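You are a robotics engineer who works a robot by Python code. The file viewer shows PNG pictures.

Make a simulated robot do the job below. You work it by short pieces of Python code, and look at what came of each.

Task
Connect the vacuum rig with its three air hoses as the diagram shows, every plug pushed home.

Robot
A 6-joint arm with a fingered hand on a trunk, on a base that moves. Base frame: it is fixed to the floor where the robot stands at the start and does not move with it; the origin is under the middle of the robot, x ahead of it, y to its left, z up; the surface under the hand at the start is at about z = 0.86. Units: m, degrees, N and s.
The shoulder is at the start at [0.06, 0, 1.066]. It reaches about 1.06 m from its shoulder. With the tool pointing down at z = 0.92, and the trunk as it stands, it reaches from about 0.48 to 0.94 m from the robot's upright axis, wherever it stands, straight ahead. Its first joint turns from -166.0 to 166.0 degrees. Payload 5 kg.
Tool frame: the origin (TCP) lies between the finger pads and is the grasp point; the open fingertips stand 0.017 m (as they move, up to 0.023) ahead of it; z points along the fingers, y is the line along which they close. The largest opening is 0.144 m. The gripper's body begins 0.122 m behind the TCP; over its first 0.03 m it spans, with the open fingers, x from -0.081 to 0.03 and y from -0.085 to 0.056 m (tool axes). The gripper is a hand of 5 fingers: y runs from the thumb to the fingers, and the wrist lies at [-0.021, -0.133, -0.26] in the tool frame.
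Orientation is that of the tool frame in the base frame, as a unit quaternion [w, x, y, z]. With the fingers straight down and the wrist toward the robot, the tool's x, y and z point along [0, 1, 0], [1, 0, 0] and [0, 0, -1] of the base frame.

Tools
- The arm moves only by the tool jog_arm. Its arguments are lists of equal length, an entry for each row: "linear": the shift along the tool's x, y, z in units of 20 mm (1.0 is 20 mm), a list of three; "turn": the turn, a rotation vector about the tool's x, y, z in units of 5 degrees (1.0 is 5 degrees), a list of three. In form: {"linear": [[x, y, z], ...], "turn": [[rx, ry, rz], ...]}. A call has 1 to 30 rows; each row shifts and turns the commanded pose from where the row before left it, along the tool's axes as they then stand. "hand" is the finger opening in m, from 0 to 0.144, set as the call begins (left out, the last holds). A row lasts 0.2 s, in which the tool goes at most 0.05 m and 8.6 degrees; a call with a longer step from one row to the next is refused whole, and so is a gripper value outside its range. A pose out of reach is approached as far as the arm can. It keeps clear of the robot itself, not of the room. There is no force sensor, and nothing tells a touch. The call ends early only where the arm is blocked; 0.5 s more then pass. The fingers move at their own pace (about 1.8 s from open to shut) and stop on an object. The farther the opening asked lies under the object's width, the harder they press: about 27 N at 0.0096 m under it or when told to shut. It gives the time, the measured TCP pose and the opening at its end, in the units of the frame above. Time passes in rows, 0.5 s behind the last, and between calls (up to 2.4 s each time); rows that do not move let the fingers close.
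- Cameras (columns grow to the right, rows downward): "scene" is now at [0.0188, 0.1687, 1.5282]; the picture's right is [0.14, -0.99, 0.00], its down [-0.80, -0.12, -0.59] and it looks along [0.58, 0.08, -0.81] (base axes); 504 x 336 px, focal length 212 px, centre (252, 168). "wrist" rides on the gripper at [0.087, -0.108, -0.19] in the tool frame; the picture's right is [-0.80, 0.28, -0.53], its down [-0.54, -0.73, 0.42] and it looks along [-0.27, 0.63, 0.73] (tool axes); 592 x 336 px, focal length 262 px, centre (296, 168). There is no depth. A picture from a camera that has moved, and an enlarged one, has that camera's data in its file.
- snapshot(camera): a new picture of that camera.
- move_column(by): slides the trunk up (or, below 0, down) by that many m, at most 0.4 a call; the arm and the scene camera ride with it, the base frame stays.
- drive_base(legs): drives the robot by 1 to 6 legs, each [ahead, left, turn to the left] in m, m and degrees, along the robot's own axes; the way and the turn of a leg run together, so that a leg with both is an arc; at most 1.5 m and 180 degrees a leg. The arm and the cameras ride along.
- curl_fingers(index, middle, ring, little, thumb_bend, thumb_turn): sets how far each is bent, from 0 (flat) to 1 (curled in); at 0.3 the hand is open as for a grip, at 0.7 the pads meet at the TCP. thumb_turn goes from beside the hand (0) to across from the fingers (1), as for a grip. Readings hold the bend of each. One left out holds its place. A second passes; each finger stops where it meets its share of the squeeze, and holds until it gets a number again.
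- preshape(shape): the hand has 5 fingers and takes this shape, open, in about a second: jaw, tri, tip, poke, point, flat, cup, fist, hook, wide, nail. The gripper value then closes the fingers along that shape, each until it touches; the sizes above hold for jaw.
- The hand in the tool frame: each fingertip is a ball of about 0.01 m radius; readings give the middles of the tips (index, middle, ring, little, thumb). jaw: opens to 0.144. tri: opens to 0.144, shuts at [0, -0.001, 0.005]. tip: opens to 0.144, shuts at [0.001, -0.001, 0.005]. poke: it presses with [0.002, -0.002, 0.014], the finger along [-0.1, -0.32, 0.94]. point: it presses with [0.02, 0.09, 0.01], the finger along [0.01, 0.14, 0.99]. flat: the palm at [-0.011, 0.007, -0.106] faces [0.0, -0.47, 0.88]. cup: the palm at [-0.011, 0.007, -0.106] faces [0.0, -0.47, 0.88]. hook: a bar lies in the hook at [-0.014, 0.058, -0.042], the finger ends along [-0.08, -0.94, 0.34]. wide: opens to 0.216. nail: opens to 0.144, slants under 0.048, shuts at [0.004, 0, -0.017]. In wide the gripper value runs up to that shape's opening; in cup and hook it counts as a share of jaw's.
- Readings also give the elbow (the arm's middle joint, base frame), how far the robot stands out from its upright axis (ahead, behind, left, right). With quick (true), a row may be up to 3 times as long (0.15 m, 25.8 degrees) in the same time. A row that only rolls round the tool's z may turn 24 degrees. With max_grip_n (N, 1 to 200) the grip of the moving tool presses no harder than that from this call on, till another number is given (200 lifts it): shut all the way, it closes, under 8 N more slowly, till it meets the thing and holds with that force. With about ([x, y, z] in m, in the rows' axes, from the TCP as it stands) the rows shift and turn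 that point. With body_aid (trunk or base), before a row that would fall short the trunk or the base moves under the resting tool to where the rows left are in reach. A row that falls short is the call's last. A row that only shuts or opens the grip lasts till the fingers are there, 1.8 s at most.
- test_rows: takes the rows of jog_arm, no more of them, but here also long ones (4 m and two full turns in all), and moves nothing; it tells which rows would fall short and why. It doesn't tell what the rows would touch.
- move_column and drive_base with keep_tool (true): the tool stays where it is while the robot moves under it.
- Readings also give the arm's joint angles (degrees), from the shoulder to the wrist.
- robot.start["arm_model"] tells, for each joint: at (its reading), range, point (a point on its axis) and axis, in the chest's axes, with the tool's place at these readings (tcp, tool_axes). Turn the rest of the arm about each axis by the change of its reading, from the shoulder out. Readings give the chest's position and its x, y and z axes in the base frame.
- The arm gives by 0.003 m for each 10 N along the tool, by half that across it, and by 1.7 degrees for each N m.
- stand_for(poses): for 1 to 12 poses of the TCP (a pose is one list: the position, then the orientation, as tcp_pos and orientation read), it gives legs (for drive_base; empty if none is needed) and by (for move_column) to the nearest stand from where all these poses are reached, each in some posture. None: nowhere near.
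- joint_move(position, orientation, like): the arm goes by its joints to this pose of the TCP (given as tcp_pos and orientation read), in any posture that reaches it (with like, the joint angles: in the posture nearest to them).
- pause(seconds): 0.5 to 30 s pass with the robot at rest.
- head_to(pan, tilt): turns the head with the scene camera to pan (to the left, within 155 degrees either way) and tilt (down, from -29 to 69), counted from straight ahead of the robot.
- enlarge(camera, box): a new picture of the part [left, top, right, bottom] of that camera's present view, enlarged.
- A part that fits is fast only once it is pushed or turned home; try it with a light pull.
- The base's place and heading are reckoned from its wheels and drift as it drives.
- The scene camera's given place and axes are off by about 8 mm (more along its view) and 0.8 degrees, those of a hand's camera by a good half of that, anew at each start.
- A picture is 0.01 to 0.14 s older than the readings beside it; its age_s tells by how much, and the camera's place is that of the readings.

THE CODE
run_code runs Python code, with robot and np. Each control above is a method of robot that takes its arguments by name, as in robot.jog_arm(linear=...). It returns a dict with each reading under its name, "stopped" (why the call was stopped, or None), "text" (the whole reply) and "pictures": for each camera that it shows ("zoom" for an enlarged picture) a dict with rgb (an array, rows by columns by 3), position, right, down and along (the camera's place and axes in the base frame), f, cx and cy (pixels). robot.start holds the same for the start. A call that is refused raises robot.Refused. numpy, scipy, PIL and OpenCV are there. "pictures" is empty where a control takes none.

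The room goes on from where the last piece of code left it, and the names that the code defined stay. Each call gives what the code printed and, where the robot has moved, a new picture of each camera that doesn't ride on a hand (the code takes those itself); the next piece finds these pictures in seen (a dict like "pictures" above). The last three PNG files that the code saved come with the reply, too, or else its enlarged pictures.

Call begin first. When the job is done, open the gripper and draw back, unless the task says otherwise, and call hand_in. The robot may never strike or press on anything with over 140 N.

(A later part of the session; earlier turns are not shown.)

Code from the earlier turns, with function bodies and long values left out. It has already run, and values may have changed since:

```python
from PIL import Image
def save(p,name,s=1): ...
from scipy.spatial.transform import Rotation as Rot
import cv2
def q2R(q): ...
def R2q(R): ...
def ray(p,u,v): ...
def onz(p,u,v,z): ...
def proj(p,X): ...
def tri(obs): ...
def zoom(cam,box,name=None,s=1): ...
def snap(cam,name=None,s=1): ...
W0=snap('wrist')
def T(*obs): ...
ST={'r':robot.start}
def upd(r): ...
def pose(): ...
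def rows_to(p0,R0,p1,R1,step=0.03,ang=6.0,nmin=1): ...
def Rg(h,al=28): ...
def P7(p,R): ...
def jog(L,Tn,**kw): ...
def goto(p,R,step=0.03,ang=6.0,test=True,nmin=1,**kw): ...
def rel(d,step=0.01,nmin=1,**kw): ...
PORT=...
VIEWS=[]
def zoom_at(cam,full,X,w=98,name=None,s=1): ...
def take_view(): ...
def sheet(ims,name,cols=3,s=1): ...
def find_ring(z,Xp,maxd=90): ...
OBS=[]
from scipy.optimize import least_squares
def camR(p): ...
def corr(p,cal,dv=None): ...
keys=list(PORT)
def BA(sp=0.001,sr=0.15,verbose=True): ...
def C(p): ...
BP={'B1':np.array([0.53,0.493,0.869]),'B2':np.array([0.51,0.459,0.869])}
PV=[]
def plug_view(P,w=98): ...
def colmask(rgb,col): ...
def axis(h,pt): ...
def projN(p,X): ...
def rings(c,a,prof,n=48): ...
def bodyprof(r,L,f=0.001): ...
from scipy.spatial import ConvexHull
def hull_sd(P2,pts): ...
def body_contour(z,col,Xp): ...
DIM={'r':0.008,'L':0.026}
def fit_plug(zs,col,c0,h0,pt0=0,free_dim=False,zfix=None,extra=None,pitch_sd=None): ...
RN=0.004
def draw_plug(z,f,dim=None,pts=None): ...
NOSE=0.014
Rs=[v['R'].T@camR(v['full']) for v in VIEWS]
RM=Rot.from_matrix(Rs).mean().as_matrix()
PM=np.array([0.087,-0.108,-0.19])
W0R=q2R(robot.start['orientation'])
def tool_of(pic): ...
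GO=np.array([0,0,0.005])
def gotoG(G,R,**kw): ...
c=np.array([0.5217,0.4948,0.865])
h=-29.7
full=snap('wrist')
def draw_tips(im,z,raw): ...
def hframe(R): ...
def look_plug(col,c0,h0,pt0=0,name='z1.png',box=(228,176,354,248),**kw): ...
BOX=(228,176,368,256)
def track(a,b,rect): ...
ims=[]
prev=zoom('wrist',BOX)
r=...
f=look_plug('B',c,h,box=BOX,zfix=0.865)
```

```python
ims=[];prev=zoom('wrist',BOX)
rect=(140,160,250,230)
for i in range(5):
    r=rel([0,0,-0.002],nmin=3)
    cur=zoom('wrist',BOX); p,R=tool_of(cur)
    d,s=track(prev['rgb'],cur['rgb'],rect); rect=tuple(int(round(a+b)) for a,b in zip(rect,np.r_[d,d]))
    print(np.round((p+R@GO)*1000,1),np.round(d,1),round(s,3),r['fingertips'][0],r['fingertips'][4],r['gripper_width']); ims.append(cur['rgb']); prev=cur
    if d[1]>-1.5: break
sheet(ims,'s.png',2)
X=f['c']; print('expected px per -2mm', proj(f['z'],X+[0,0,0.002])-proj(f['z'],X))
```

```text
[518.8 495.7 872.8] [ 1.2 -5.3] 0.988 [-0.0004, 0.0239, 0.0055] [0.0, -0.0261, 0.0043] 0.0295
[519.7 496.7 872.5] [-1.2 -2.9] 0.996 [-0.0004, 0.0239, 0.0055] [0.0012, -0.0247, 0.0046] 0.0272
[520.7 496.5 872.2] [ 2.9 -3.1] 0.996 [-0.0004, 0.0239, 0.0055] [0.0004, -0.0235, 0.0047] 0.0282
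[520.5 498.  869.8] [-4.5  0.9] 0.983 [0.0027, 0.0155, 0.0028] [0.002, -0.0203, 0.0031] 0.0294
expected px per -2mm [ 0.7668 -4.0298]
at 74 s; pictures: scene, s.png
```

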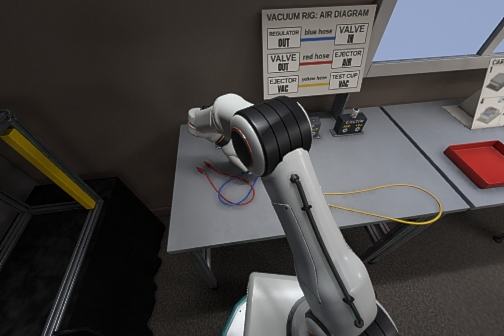

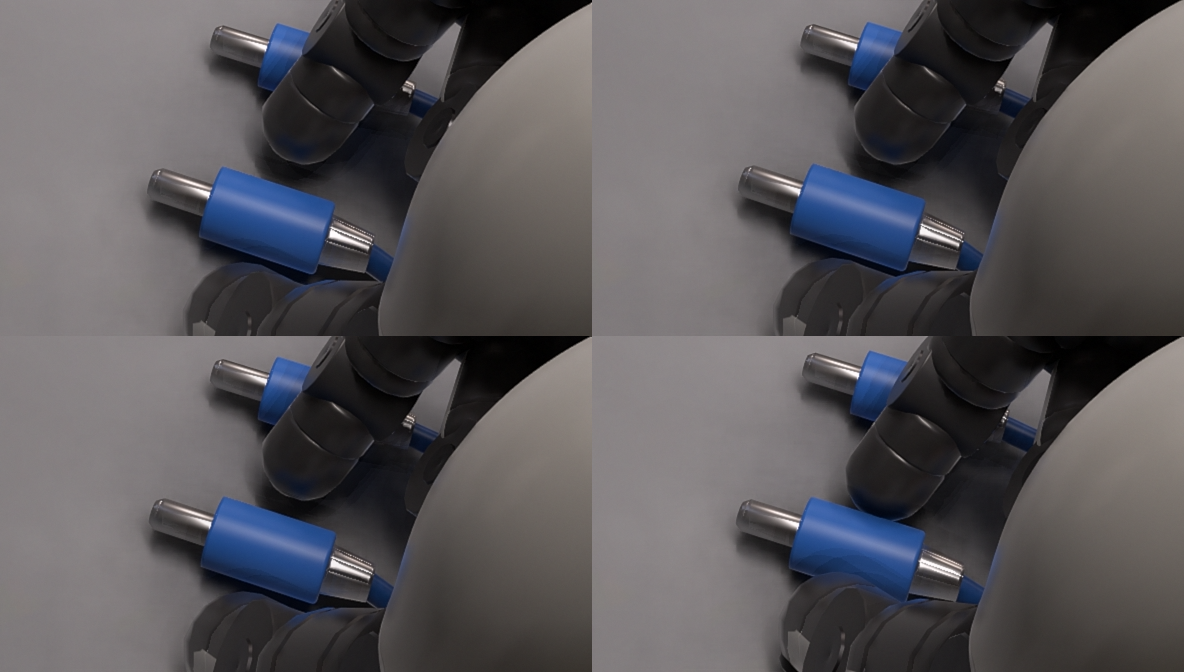

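```python
r=rel([0,0,0.004],nmin=3,hand=0.028); print(r['fingertips'],r['gripper_width'],r['tcp_pos'])
# add port observations of the later views
for i,v in enumerate(VIEWS):
    if any(o[1]==i for o in OBS): continue
    for k,z in v['z'].items():
        b=find_ring(z,PORT[k],40)
        if b is not None: OBS.append((k,i,z,(b[0]+b[1])/2,b[2]))
def BA2(sp=0.001,sr=0.12):
    nv=len(VIEWS); S=np.array([0,0.16,0.32,0.38,0.53,0.59])
    def ports(x): 
        return np.array([[x[6]+np.sin(x[8])*(S[j]+x[9+j]),x[7]-np.cos(x[8])*(S[j]+x[9+j]),0.900] for j in range(6)])
    def res(x):
        cal=x[:6];P=ports(x);D=x[15:].reshape(nv,6);o=[]
        for k,i,z,c,e in OBS: o+=list((proj(corr(z,cal,D[i]),P[keys.index(k)])-c)/(z['f']/262.5)/0.1)
        o+=list(cal[:3]/0.004)+list(cal[3:]/np.radians(0.5))+list(x[9:15]/0.002)
        o+=list((D[:,:3]/sp).ravel())+list((D[:,3:]/np.radians(sr)).ravel())
        return np.array(o)
    x0=np.r_[np.zeros(6),PORT['cup'][:2],np.radians(14),np.zeros(6),np.zeros(nv*6)]
    s=least_squares(res,x0,x_scale=0.001); x=s.x; sd=np.sqrt(np.diag(np.linalg.inv(s.jac.T@s.jac)))
    print('cost',2*s.cost,len(OBS)*2,'cal',x[:3]*1000,np.degrees(x[3:6]),'sd',sd[:3]*1000,np.degrees(sd[3:6]),'head',np.degrees(x[8]),x[9:15]*1000)
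    print(ports(x)); print(np.round(np.c_[x[15:].reshape(nv,6)[:,:3]*1000,np.degrees(x[15:].reshape(nv,6)[:,3:])],2))
    return x,ports(x)
x,PP=BA2(); CAL=x[:6].copy(); HD=np.degrees(x[8])
for j,k in enumerate(keys): PORT[k]=PP[j]
# ring radii
for k,i,z,c,e in OBS[::4]:
    zz=corr(z,CAL,x[15:].reshape(-1,6)[i]); n=axis(HD,0); t=np.linspace(0,2*np.pi,24,endpoint=False); a=np.radians(e[2])
    pts=np.array(e[0])+0.5+np.outer(np.cos(t)*(e[1][0]/2+.5),[np.cos(a),np.sin(a)])+np.outer(np.sin(t)*(e[1][1]/2+.5),[-np.sin(a),np.cos(a)])
    rr=[]
    for u,v in pts:
        o,d=ray(zz,u,v); rr.append(np.linalg.norm(o+d*((PORT[k]-o)@n)/(d@n)-PORT[k]))
    print(k,i,round(np.mean(rr)*1000,2),round(np.std(rr)*1000,2))
f=look_plug('B',np.array([0.521,0.495,0.868]),h,box=BOX,zfix=0.868)
```

```text
[[-0.0005, 0.0258, 0.0062], [-0.013, -0.005, -0.0675], [-0.0348, -0.0101, -0.0781], [-0.0521, -0.0123, -0.0882], [0.0007, -0.0277, 0.0053]] 0.0291 [0.5168, 0.4974, 0.8784]
cost 26.451934258085814 98 cal [-0.7414 -4.4249 -3.325 ] [-0.223  -0.281  -0.1976] sd [0.7477 0.7915 0.8239] [0.0947 0.0935 0.1371] head 14.119411471874516 [ 0.3078  0.0712 -0.0133 -0.0465 -0.1093 -0.2099]
[[0.5879 0.643  0.9   ]
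 [0.6269 0.488  0.9   ]
 [0.6659 0.3329 0.9   ]
 [0.6805 0.2748 0.9   ]
 [0.7171 0.1294 0.9   ]
 [0.7317 0.0713 0.9   ]]
[[ 0.02  0.53 -0.12  0.03 -0.   -0.03]
 [-0.35 -0.86 -0.06 -0.05  0.03 -0.05]
 [ 0.36 -0.58  0.04  0.13  0.02 -0.05]
 [ 1.68 -0.04  0.13  0.09 -0.11  0.  ]
 [-0.13  0.43  0.02 -0.01 -0.    0.09]
 [-0.61 -0.73 -0.17 -0.08  0.04 -0.03]
 [ 0.    0.09  0.34 -0.04 -0.03  0.12]
 [-0.17 -0.12 -0.03  0.    0.02 -0.04]
 [ 0.01 -0.41  0.2  -0.01 -0.01 -0.06]
 [ 0.29  0.22  0.06 -0.04 -0.04 -0.05]
 [-0.25  2.29  0.38  0.01 -0.04  0.11]
 [-0.85 -0.82 -0.19  0.02  0.08 -0.01]]
reg 0 11.23 0.24
vac 0 11.25 0.75
vout 1 11.22 0.38
reg 2 11.17 0.18
vin 3 11.08 0.15
reg 4 11.14 0.17
vout 5 11.17 0.17
vout 6 11.11 0.17
vin 7 11.12 0.17
cup 9 11.1 0.18
vin 10 11.14 0.15
reg 11 11.01 0.25
vac 11 11.27 0.88
plug [0.521  0.4925 0.868 ] h -31.1 pt -6.1 err 0.08 off(ahead,left,up) mm [ 2.  -1.9 -6.3] dh -1.6 G [0.5202 0.4952 0.8744]
at 76 s; pictures: scene, z1.png
```

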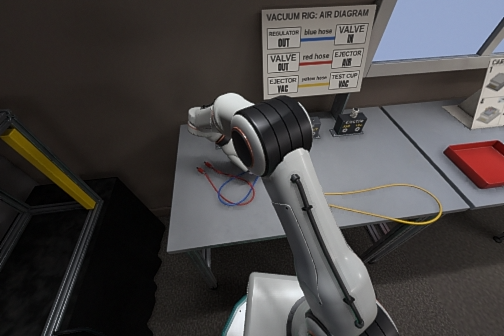

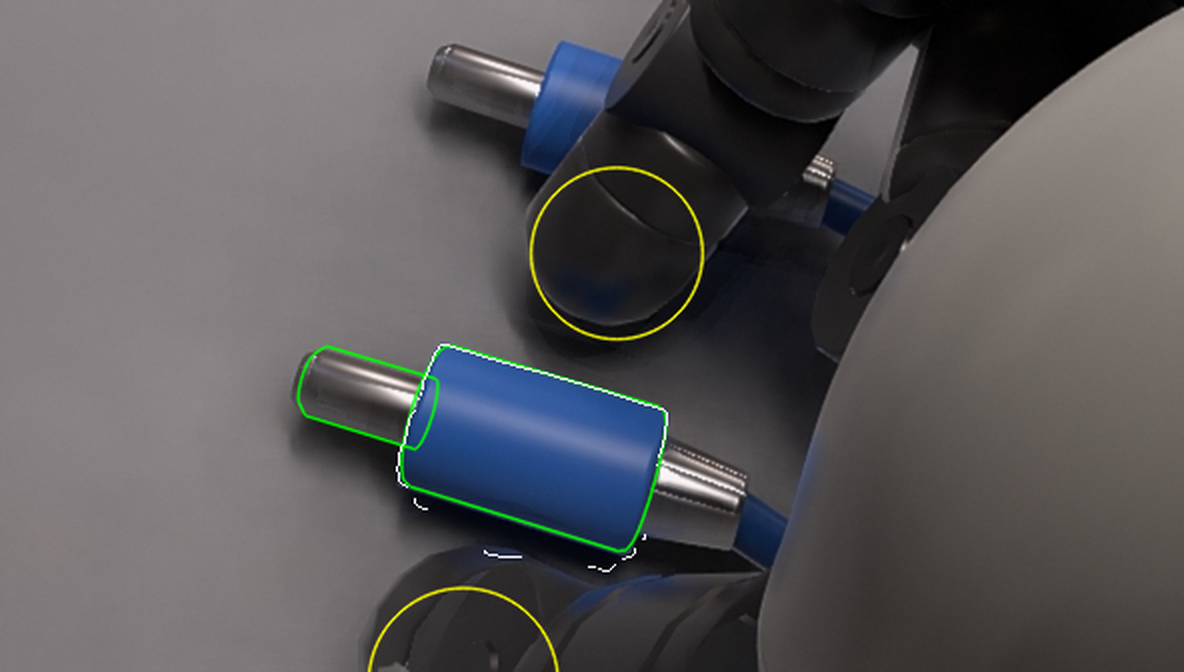

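```python
from scipy.ndimage import map_coordinates, gaussian_filter
def colfeat(rgb,col):
    g=rgb.astype(np.float32); R,G,B=g[...,0],g[...,1],g[...,2]
    return gaussian_filter({'B':B-R,'R':R-G,'Y':(R+G)/2-B}[col],0.8)
def noseprof(): 
    L=DIM['L']; return [(L/2,RN),(L/2+NOSE-0.001,RN),(L/2+NOSE,RN-0.001)]
def hull_samples(P2,sp=3.0):
    H=P2[ConvexHull(P2).vertices]; H=np.vstack([H,H[:1]]); d=np.linalg.norm(np.diff(H,axis=0),axis=1); s=np.r_[0,np.cumsum(d)]
    t=np.arange(0,s[-1],sp); pts=np.c_[np.interp(t,s,H[:,0]),np.interp(t,s,H[:,1])]
    tg=np.roll(pts,-1,0)-np.roll(pts,1,0); n=np.c_[tg[:,1],-tg[:,0]]; n/=np.linalg.norm(n,axis=1)[:,None]
    if ((pts-pts.mean(0))*n).sum()<0: n=-n
    return pts,n
def edge_pts(z,col,c,a,rng,use_nose=True):
    F=colfeat(z['rgb'],col); Gy=gaussian_filter(z['rgb'].astype(np.float32).mean(2),0.8)
    Pb=projN(z,rings(c,a,bodyprof(DIM['r'],DIM['L']))); Pn=projN(z,rings(c,a,noseprof()))
    Pc=projN(z,rings(c,a,[(-DIM['L']/2,0.0062),(-DIM['L']/2-0.011,0.0045)]))
    t=np.arange(-rng,rng+0.01,0.25); out=[]
    def samp(I,pts,n): return map_coordinates(I,[pts[:,1,None]-0.5+n[:,1,None]*t,pts[:,0,None]-0.5+n[:,0,None]*t],order=1,mode='nearest')
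    pts,n=hull_samples(Pb); ok=(hull_sd(Pn,pts)>3)&(hull_sd(Pc,pts)>3); pts,n=pts[ok],n[ok]
    S=samp(F,pts,n); D=-np.gradient(S,axis=1)*4; j=D.argmax(1); ii=np.arange(len(j))
    E=pts+n*t[j][:,None]; inside=map_coordinates(F,[E[:,1]-0.5-3*n[:,1],E[:,0]-0.5-3*n[:,0]],order=1,mode='nearest')
    og=map_coordinates(Gy,[E[:,1]-0.5+4*n[:,1],E[:,0]-0.5+4*n[:,0]],order=1,mode='nearest')
    ok=(D.max(1)>4)&(j>0)&(j<len(t)-1)&(inside>15); Eb=E[ok]
    En=np.zeros((0,2))
    if use_nose:
        pts,n=hull_samples(Pn); ok=hull_sd(Pb,pts)>4; pts,n=pts[ok],n[ok]
        S=samp(Gy,pts,n); D=np.abs(np.gradient(S,axis=1)*4); j=(D*np.exp(-0.5*(t/(0.7*rng))**2)).argmax(1)
        ok=(D[np.arange(len(j)),j]>3)&(j>0)&(j<len(t)-1); En=(pts+n*t[j][:,None])[ok]
    return Eb,En
def refine(zs,col,f,extra=None,use_nose=True,rngs=(10,6,4,3),free=False):
    x=np.r_[f['c'],f['h']/1000,f['pt']/1000]
    for rng in rngs:
        E=[edge_pts(z,col,x[:3],axis(x[3]*1000,x[4]*1000),rng,use_nose and rng<=6) for z in zs]
        def res(x):
            a=axis(x[3]*1000,x[4]*1000); Mb=rings(x[:3],a,bodyprof(DIM['r'],DIM['L'])); Mn=rings(x[:3],a,noseprof()); o=[]
            for z,(Eb,En) in zip(zs,E):
                o.append(hull_sd(projN(z,Mb),Eb))
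                if len(En): o.append(hull_sd(projN(z,Mn),En))
            o=np.concatenate(o); k=max(0.5,rng/6); o=np.sign(o)*k*np.sqrt(np.log1p((o/k)**2))
            return np.r_[o,extra(x)] if extra else o
        s=least_squares(res,x,x_scale=0.001); x=s.x
    sd=np.sqrt(np.diag(np.linalg.inv(s.jac.T@s.jac)))*0.5
    return dict(c=x[:3],h=x[3]*1000,pt=x[4]*1000,err=np.median(np.abs(s.fun)),E=E,sd=sd*1000)
ims=[]
for nm,z,c0 in [('now',f['z'],f['c'])]+[(k,C(v[k]),np.array([0.5217,0.4948,0.868]) if k=='B1' else np.array([0.5023,0.4609,0.868])) for k in BP for v in PV]:
    try:
        f0=fit_plug([z],'B',c0,-30,zfix=0.868,pitch_sd=0.1); g=refine([z],'B',f0)
        print(nm,g['c'],round(g['h'],1),round(g['pt'],1),round(g['err'],2),np.round(g['sd'],2))
        ims.append(draw_plug(z,g,None,np.vstack(g['E'][0]).clip([0,0],[591,335])))
    except Exception as e: print(nm,e)
sheet(ims,'s.png',3)
```

```text
now [0.5217 0.4941 0.8713] -30.1 -3.0 0.31 [0.05 0.17 0.35 0.31 0.64]
B1 [0.5221 0.4957 0.8668] -28.8 -2.9 0.2 [0.15 0.03 0.34 0.11 0.32]
B1 [0.5224 0.4916 0.8663] -29.8 -3.2 0.22 [0.12 0.08 0.33 0.06 0.3 ]
B1 [0.5232 0.4879 0.8503] -28.0 2.1 0.5 [0.05 0.19 0.51 0.19 0.65]
B2 [0.5027 0.4615 0.8668] -29.2 -3.1 0.19 [0.12 0.03 0.34 0.08 0.31]
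B2 [0.5028 0.4574 0.8668] -30.1 -3.3 0.2 [0.16 0.17 0.53 0.1  0.32]
B2 [0.5027 0.4605 0.8672] -30.9 -2.6 0.29 [0.03 0.19 0.39 0.2  0.44]
at 76 s; pictures: s.png
```

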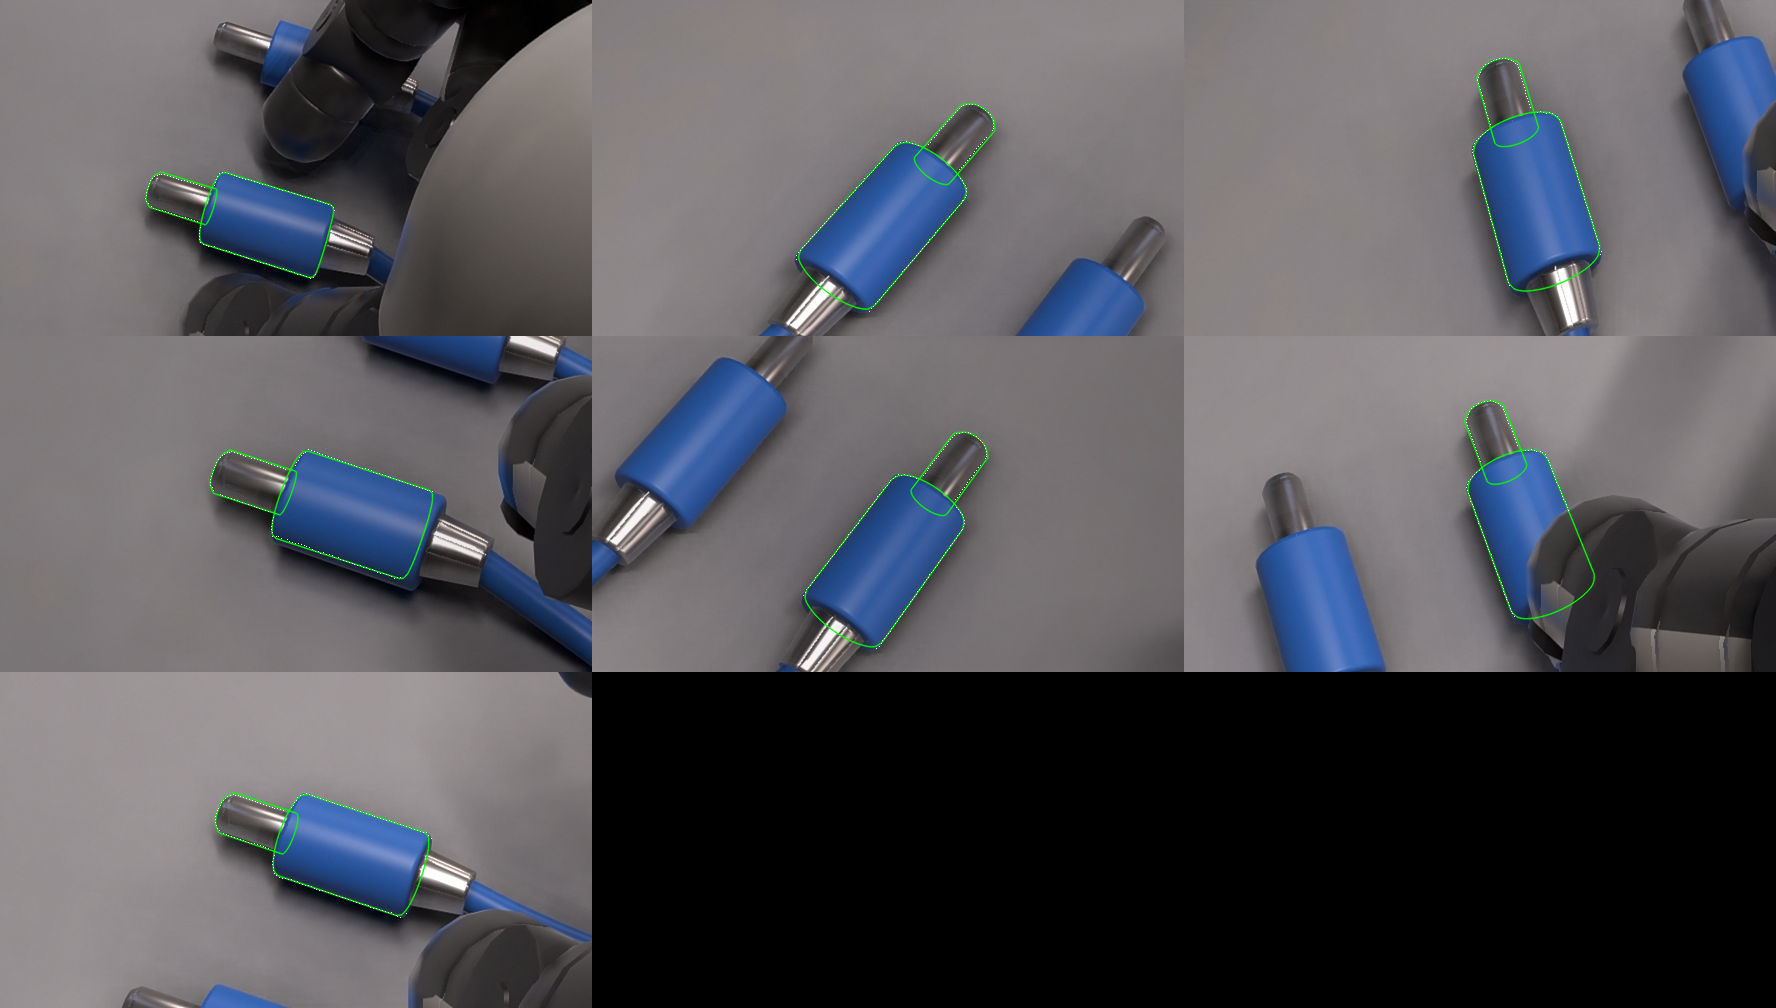

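```python
def hold(n=4,**kw): return jog([[0,0,0]]*n,[[0,0,0]]*n,**kw)
def look2(col,f0,name='z1.png',box=BOX,extra=None,rngs=(14,10,6,4,3),quiet=False):
    raw=zoom('wrist',box); z=C(raw); p,R=tool_of(raw); G=p+R@GO; H=hframe(R)
    if 'ct' in f0: f0=dict(c=p+R@f0['ct'],h=np.degrees(np.arctan2((R@f0['at'])[1],(R@f0['at'])[0])),pt=np.degrees(np.arcsin((R@f0['at'])[2])))
    f=refine([z],col,f0,extra=extra,rngs=rngs)
    f.update(off=H.T@(f['c']-G),dh=f['h']-np.degrees(np.arctan2(H[1,0],H[0,0])),G=G,H=H,R=R,p=p,z=z,raw=raw,ct=R.T@(f['c']-p),at=R.T@axis(f['h'],f['pt']))
    im=draw_tips(draw_plug(z,f,None,np.vstack(f['E'][0]).clip([0,0],[591,335])),z,raw); f['im']=im
    if name: Image.fromarray(im).resize((1184,672),Image.LANCZOS).save(name)
    if not quiet: print('plug',f['c'],'h %.1f pt %.1f err %.2f'%(f['h'],f['pt'],f['err']),'off mm',np.round(f['off']*1000,1),'dh %.1f'%f['dh'],'G',G,'sd',np.round(f['sd'],1))
    return f
f=look2('B',dict(c=np.array([0.5217,0.4941,0.8713]),h=-30,pt=-3),name=None)
r=rel(f['H']@np.array([-0.0005,-0.001,-0.002]),nmin=3); print(r['fingertips'][0],r['fingertips'][4],r['tcp_pos'])
f=look2('B',dict(c=f['c'],h=f['h'],pt=f['pt']),name='z1.png')
r=hold(6,hand=0.0,max_grip_n=20); print(r['fingertips'][0],r['fingertips'][4],r['gripper_width'],r['tcp_pos'])
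f=look2('B',f,name='z2.png')
```

```text
plug [0.5217 0.4942 0.8715] h -30.1 pt -2.8 err 0.31 off mm [ 1.8 -0.1 -2.9] dh -0.6 G [0.5202 0.4952 0.8744] sd [0.  0.2 0.3 0.3 0.6]
[0.0011, 0.0228, 0.0049] [0.0004, -0.0266, 0.0048] [0.5167, 0.4978, 0.8783]
plug [0.5218 0.4955 0.8707] h -30.2 pt -3.2 err 0.26 off mm [ 2.4 -0.  -2.7] dh -0.7 G [0.5197 0.4967 0.8734] sd [0.  0.1 0.3 0.3 0.6]
[0.002, 0.0124, 0.0064] [0.0023, -0.0161, 0.0042] 0.0075 [0.5151, 0.4968, 0.8778]
plug [0.52   0.4927 0.8632] h -27.8 pt 0.3 err 0.38 off mm [ 4.3 -3.1 -9.5] dh 1.7 G [0.5178 0.4976 0.8726] sd [0.1 0.6 1.1 0.6 1. ]
at 79 s; pictures: scene, z1.png, z2.png
```

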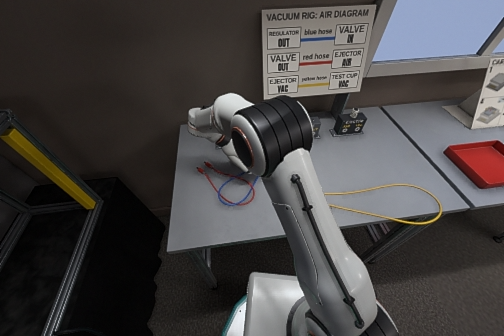

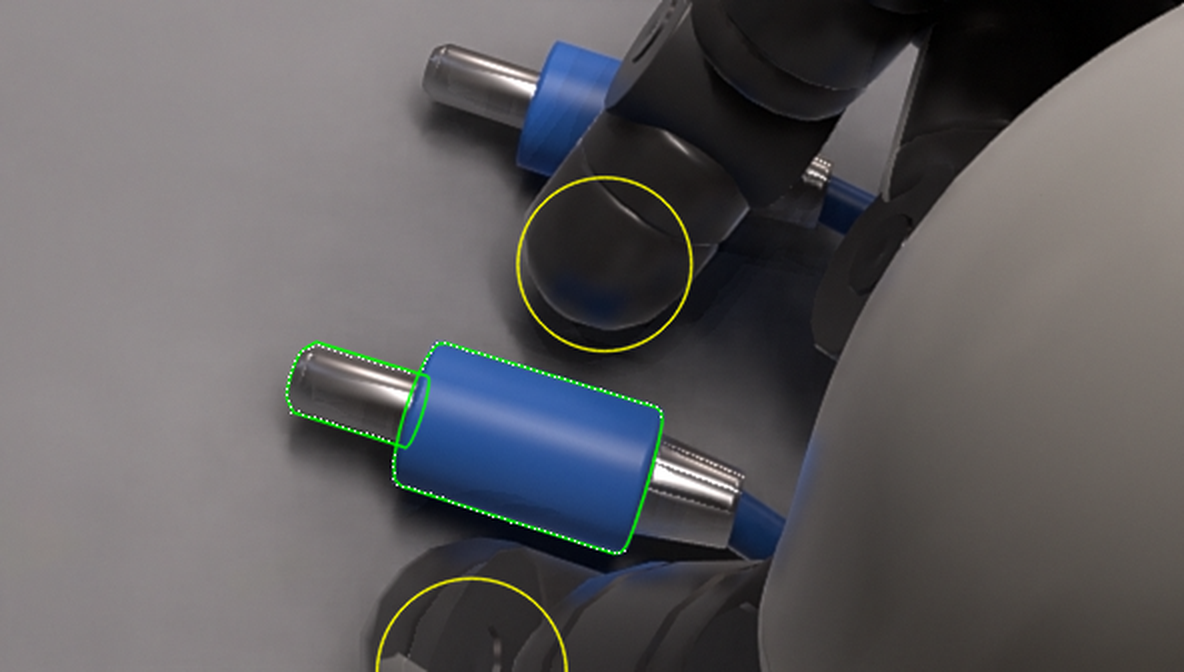

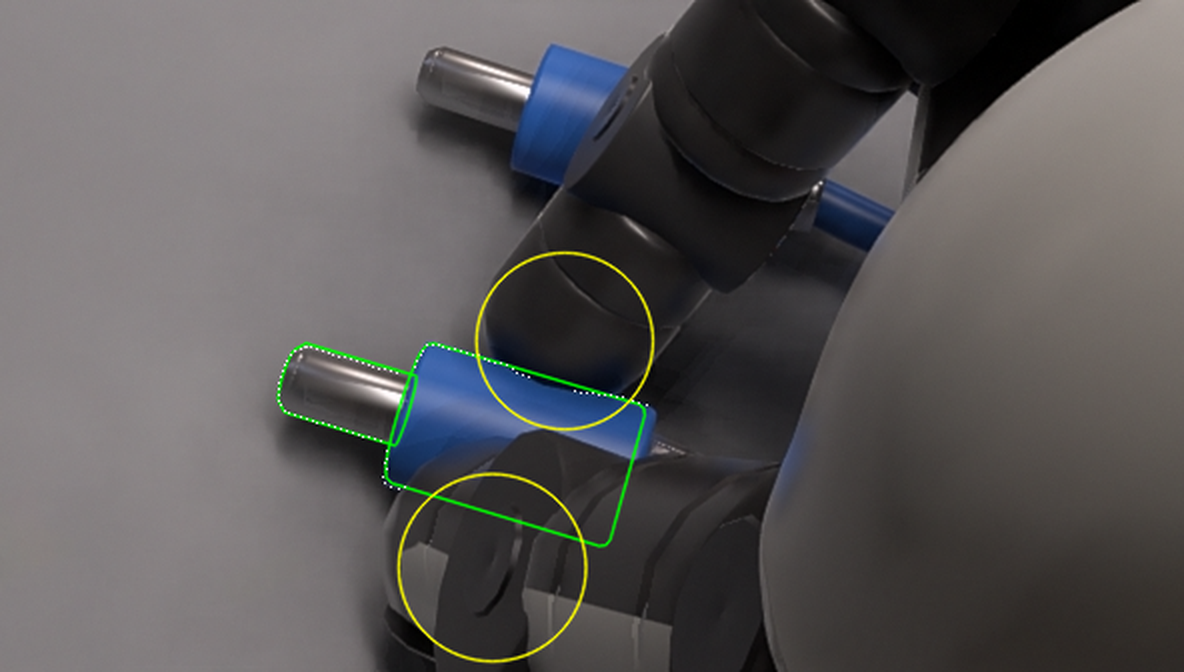

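```python
ims=[]
for i in range(3):
    r=rel([0,0,0.003],step=0.002,nmin=2); print(r['fingertips'][0],r['fingertips'][4],r['gripper_width'],r['tcp_pos'])
    ims.append(zoom('wrist',BOX)['rgb'])
    if r['gripper_width']<0.003: break
sheet(ims,'s.png',2)
```

```text
[0.0011, 0.0131, 0.0057] [0.0015, -0.017, 0.0051] 0.0069 [0.5163, 0.4972, 0.8772]
[0.0011, 0.0131, 0.0057] [0.0001, -0.0158, 0.0046] 0.0068 [0.5145, 0.4957, 0.881]
[0.0011, 0.0131, 0.0057] [0.0001, -0.0158, 0.0046] 0.0066 [0.5138, 0.4969, 0.8832]
at 81 s; pictures: scene, s.png
```

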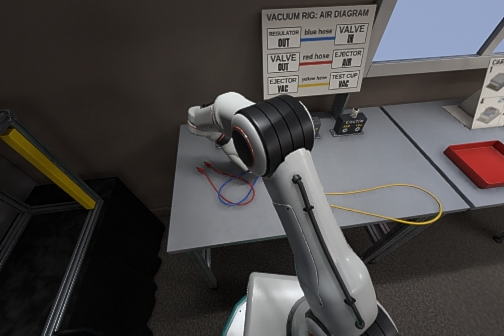

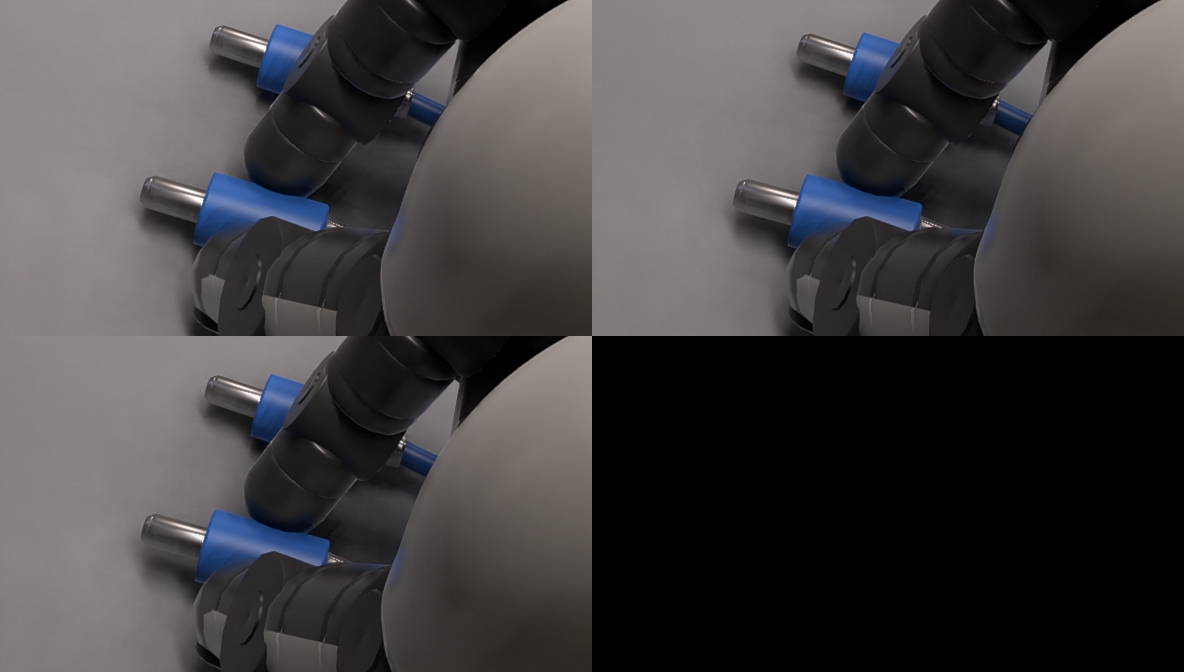

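```python
r=gotoG([0.553,0.515,0.882],Rg(0,28),step=0.008,ang=3); print(r['fingertips'][0],r['fingertips'][4],r['gripper_width'],r['tcp_pos'])
snap('wrist','w.png',2); zoom('wrist',BOX,'z1.png',2)
```

```text
[0.0011, 0.0131, 0.0057] [0.0022, -0.0159, 0.0051] 0.0066 [0.5513, 0.5144, 0.8865]
at 83 s; pictures: scene, w.png, z1.png
```

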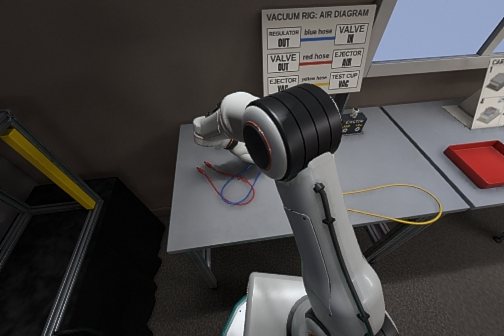

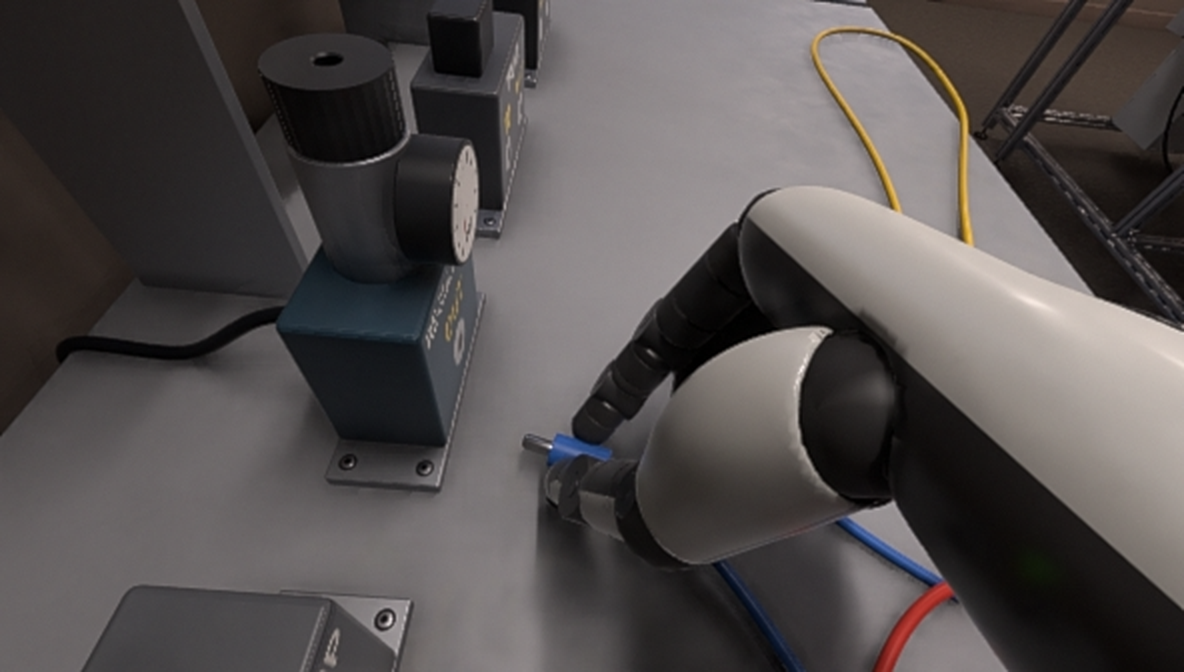

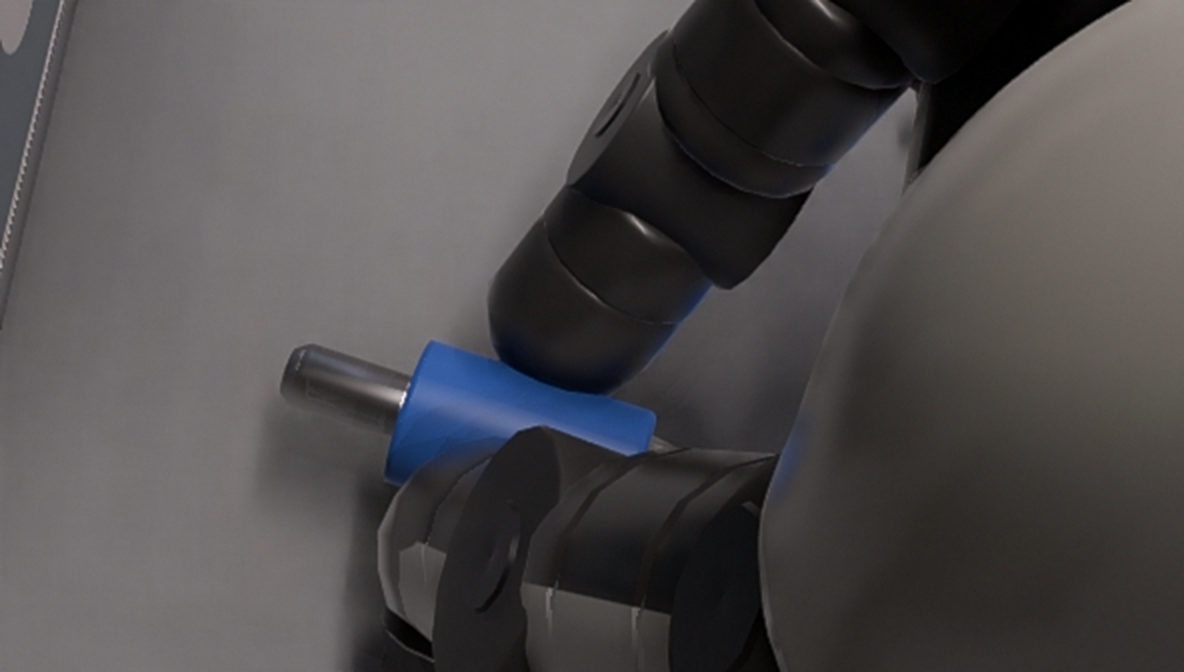

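```python
def Rgr(h,al=28,ro=0):  # ro>0 lowers the index (right) side
    return Rot.from_rotvec(axis(h,0)*np.radians(ro)).as_matrix()@Rg(h,al)
def tips(r=None):
    r=r or ST['r']; p,R=pose()
    print('idx',r['fingertips'][0],'th',r['fingertips'][4],'w',r['gripper_width'],'G',np.round(p+R@GO,4),'tipz',np.round([(p+R@np.array(r['fingertips'][i]))[2] for i in (0,4)],4))
r=rel([0,0,-0.008],step=0.003); tips()
r=hold(4,hand=0.028); tips()
f=look2('B',f,name='z1.png')
```

```text
idx [0.0011, 0.0131, 0.0057] th [0.0022, -0.0159, 0.0051] w 0.0066 G [0.5543 0.5151 0.8748] tipz [0.8747 0.8757]
idx [0.0015, 0.0236, 0.0065] th [0.0009, -0.0249, 0.0043] w 0.0257 G [0.5542 0.515  0.8749] tipz [0.8743 0.8759]
plug [0.5583 0.5152 0.8699] h -2.7 pt -2.8 err 0.27 off mm [ 3.4 -0.3 -4.5] dh -2.5 G [0.5549 0.5155 0.8743] sd [0.1 0.2 0.4 0.3 0.6]
at 86 s; pictures: scene, z1.png
```

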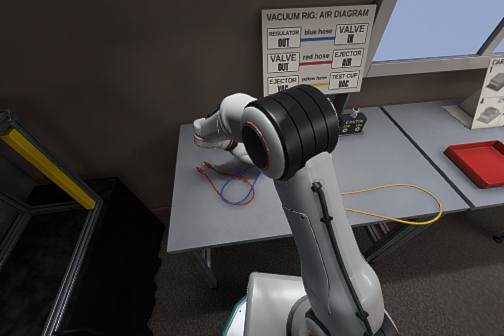

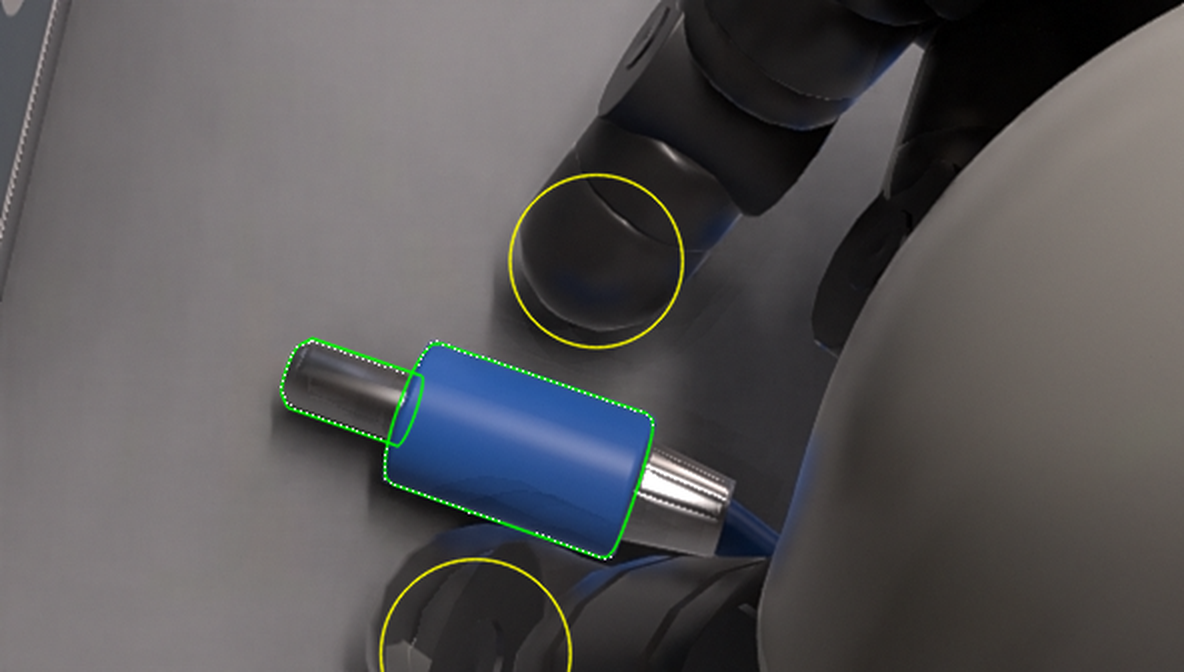

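```python
r=gotoG(np.r_[f['c'][:2]-0.003*axis(f['h'],0)[:2],0.8765],Rgr(f['h'],20,3),step=0.003,ang=2); tips()
base=zoom('wrist',BOX); ims=[base['rgb']]
RI=(255,95,345,170); RT=(195,265,300,330)
for i in range(6):
    r=rel([0,0,-0.0015],nmin=3); cur=zoom('wrist',BOX); ims.append(cur['rgb'])
    di,si=track(base['rgb'],cur['rgb'],RI); dt,st=track(base['rgb'],cur['rgb'],(195,262,300,315)); dp,sp=track(base['rgb'],cur['rgb'],(130,160,240,235))
    print(np.round(di,1),np.round(dt,1),np.round(dp,1),end=' '); tips()
    if np.linalg.norm(di)>4: break
sheet(ims,'s.png',3)
```

```text
idx [0.0015, 0.0236, 0.0065] th [0.0009, -0.0249, 0.0043] w 0.0257 G [0.555  0.5147 0.8753] tipz [0.8731 0.8776]
[0.2 0.1] [-0.  0.] [ 0.5 -0.1] idx [-0.0007, 0.0226, 0.0043] th [0.0009, -0.0249, 0.0043] w 0.0285 G [0.555  0.5139 0.8748] tipz [0.874  0.8771]
[1.1 1.4] [-0.5  0.4] [-1. -0.] idx [0.0003, 0.0227, 0.0059] th [0.0009, -0.0249, 0.0043] w 0.0268 G [0.5547 0.5135 0.8746] tipz [0.8728 0.8768]
[3.2 0.1] [-0.2  0.1] [ 0.3 -0.3] idx [-0.0006, 0.023, 0.0048] th [0.0009, -0.0249, 0.0043] w 0.0285 G [0.5559 0.515  0.8739] tipz [0.8728 0.8761]
[ 3.2 -1.1] [ 1.7 -2.6] [ 1.4 -3.4] idx [-0.0004, 0.0239, 0.0064] th [0.0009, -0.0249, 0.0043] w 0.0277 G [0.5557 0.5142 0.8745] tipz [0.872  0.8766]
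[ 3.1 -1. ] [ 1.9 -2.7] [ 1.5 -3.3] idx [-0.0004, 0.0239, 0.0064] th [0.0009, -0.0249, 0.0043] w 0.0277 G [0.5557 0.5142 0.8744] tipz [0.8719 0.8765]
[ 4.4 -2.3] [ 1.8 -2.7] [ 1.8 -3.3] idx [0.0, 0.0241, 0.0057] th [0.0009, -0.0249, 0.0043] w 0.0308 G [0.5564 0.5146 0.8737] tipz [0.872  0.8758]
at 93 s; pictures: scene, s.png
```

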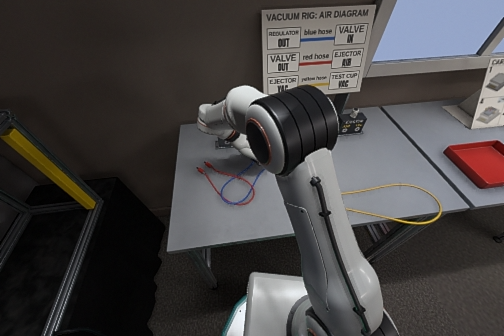

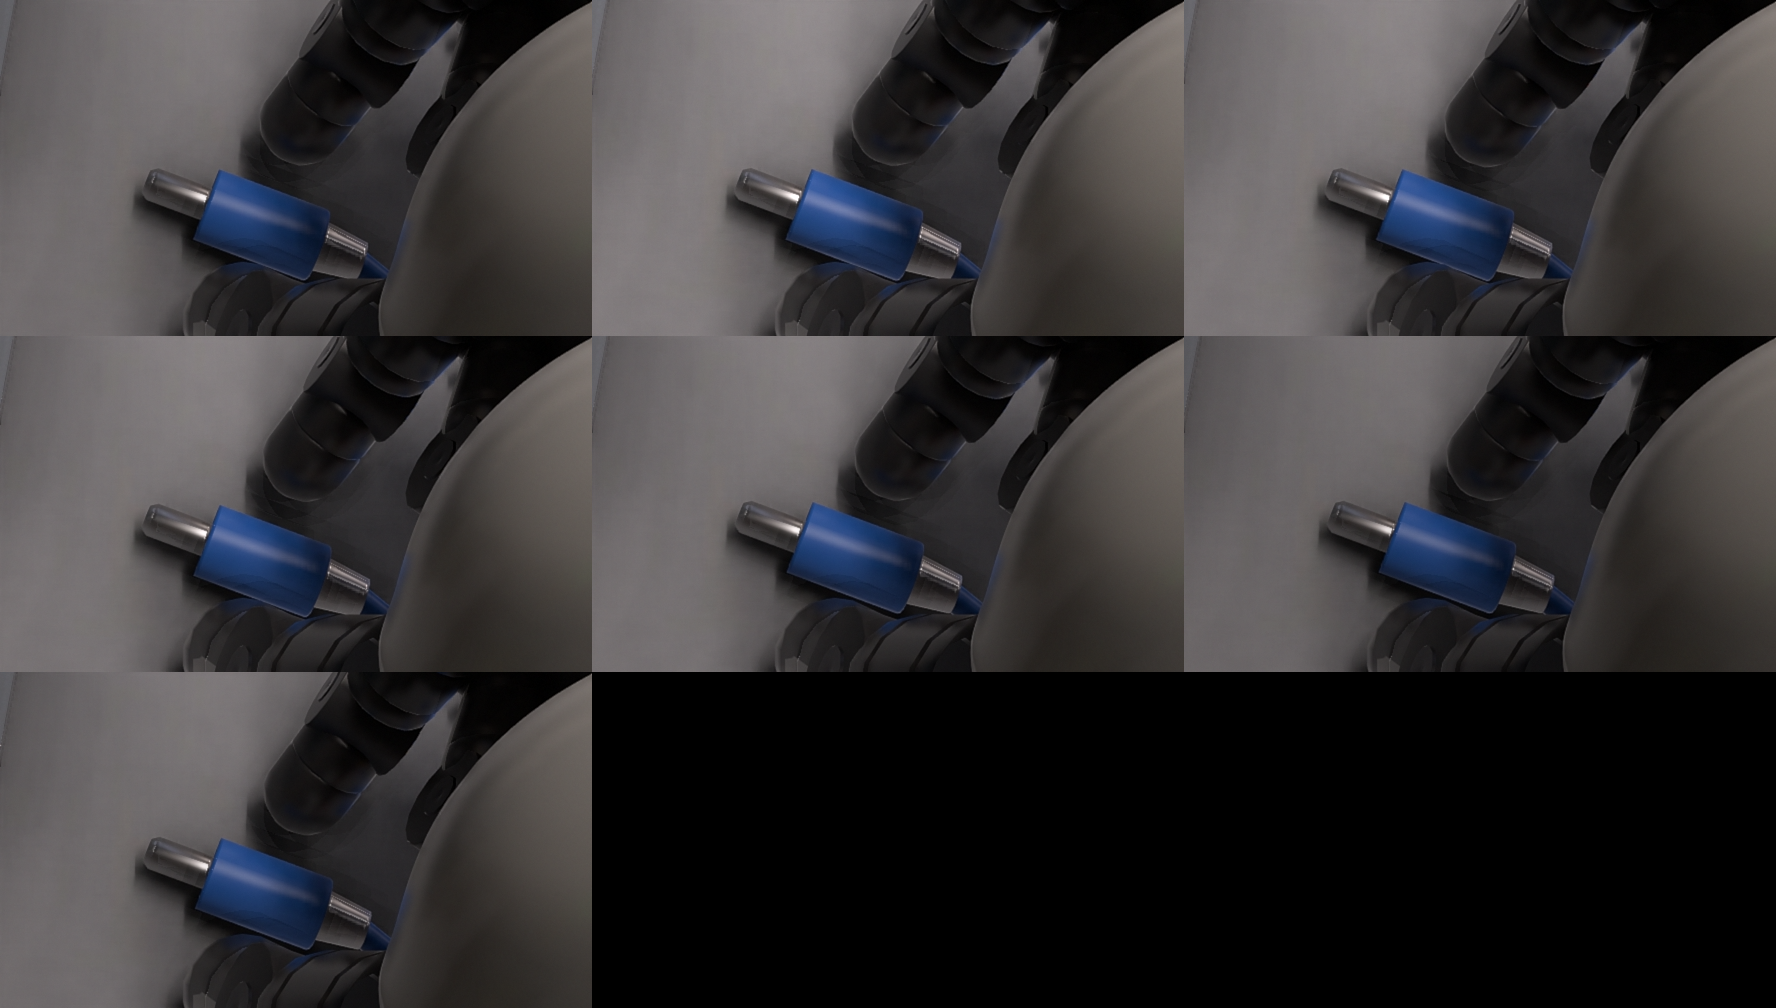

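```python
r=rel([0,0,0.03],step=0.01); tips()
r=gotoG([0.53,0.515,0.93],Rgr(0,20,0)); tips()
r=upd(robot.preshape(shape='nail')); ims=[]
for w in (0.048,0.036,0.026,0.018,0.012):
    r=hold(6,hand=w); print(w,r['gripper_width'],r['fingertips'][0],r['fingertips'][4],r['bend'])
    raw=zoom('wrist',(215,160,405,300)); ims.append(draw_tips(raw['rgb'].copy(),C(raw),raw))
sheet(ims,'s.png',3)
```

```text
idx [-0.0001, 0.0244, 0.0059] th [0.0009, -0.0249, 0.0043] w 0.0291 G [0.5527 0.5146 0.8964] tipz [0.8942 0.8987]
idx [-0.0001, 0.0244, 0.0059] th [0.0009, -0.0249, 0.0043] w 0.0288 G [0.5316 0.5157 0.9304] tipz [0.9294 0.9315]
0.048 0.0453 [0.0021, 0.034, -0.0152] [0.0018, -0.0355, -0.018] [0.66, 0.93, 0.95, 0.96, 0.48, 1.0]
0.036 0.0353 [0.0034, 0.0291, -0.0159] [0.0024, -0.0304, -0.0187] [0.7, 0.93, 0.95, 0.96, 0.48, 1.0]
0.026 0.0257 [0.0026, 0.0242, -0.0166] [0.0027, -0.0249, -0.0175] [0.72, 0.93, 0.95, 0.96, 0.48, 1.0]
0.018 0.0173 [0.0045, 0.0185, -0.0157] [0.0028, -0.0204, -0.018] [0.73, 0.93, 0.95, 0.96, 0.5, 1.0]
0.012 0.0122 [0.0046, 0.0168, -0.0165] [0.0035, -0.0168, -0.0176] [0.73, 0.93, 0.95, 0.96, 0.52, 1.0]
at 107 s; pictures: scene, s.png
```

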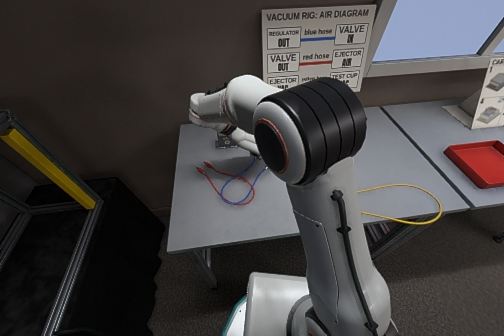

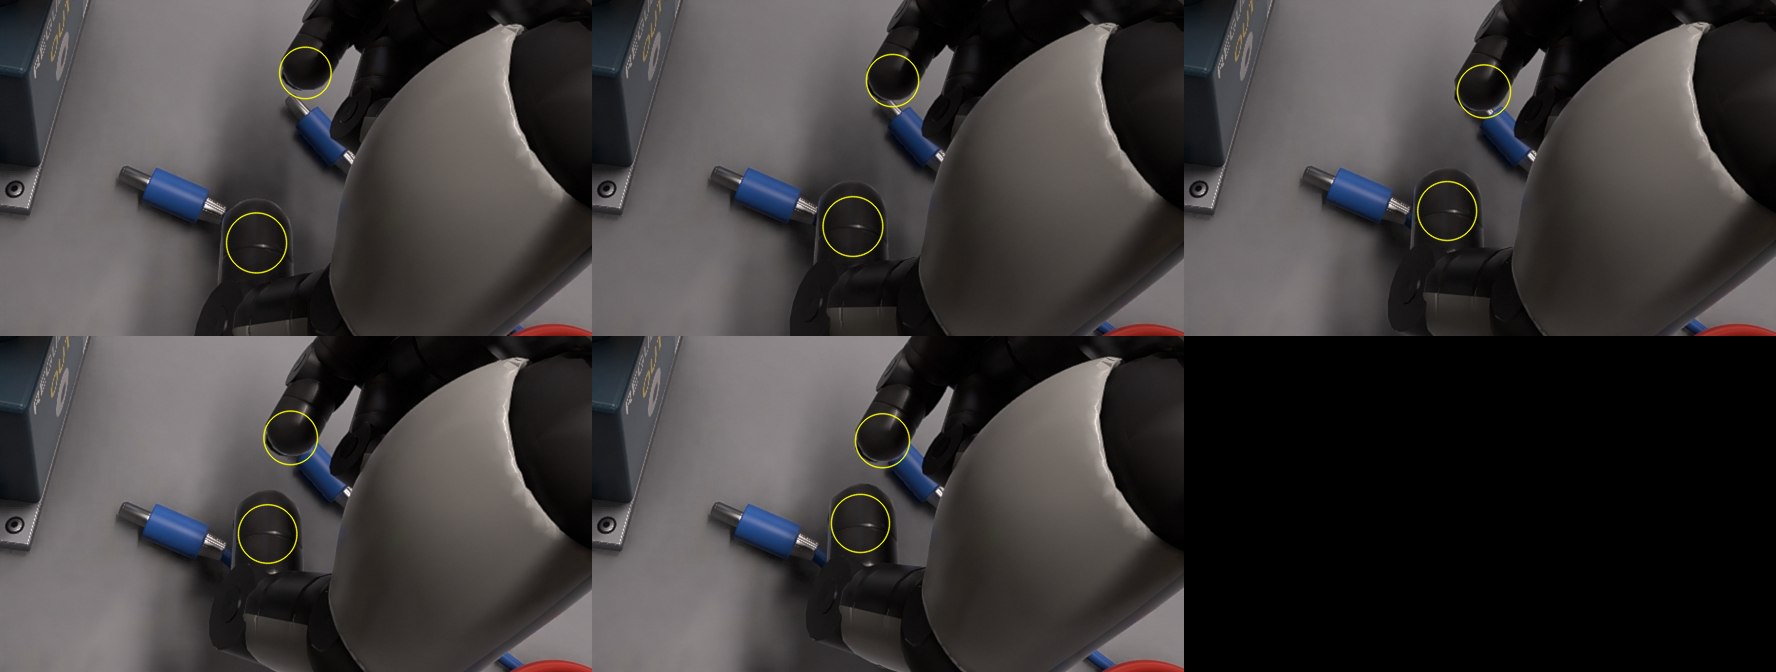

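```python
r=hold(5,hand=0.028)
r=goto([0.45,0.50,1.0],Rgr(60,0,0)); 
full=snap('scene'); p,R=pose()
z=zoom_at('scene',full,p+R@np.array([-0.02,0,-0.05]),100,'z1.png',2); print(proj(z,p)*2)
```

```text
[455.274  418.9783]
at 111 s; pictures: scene, z1.png
```

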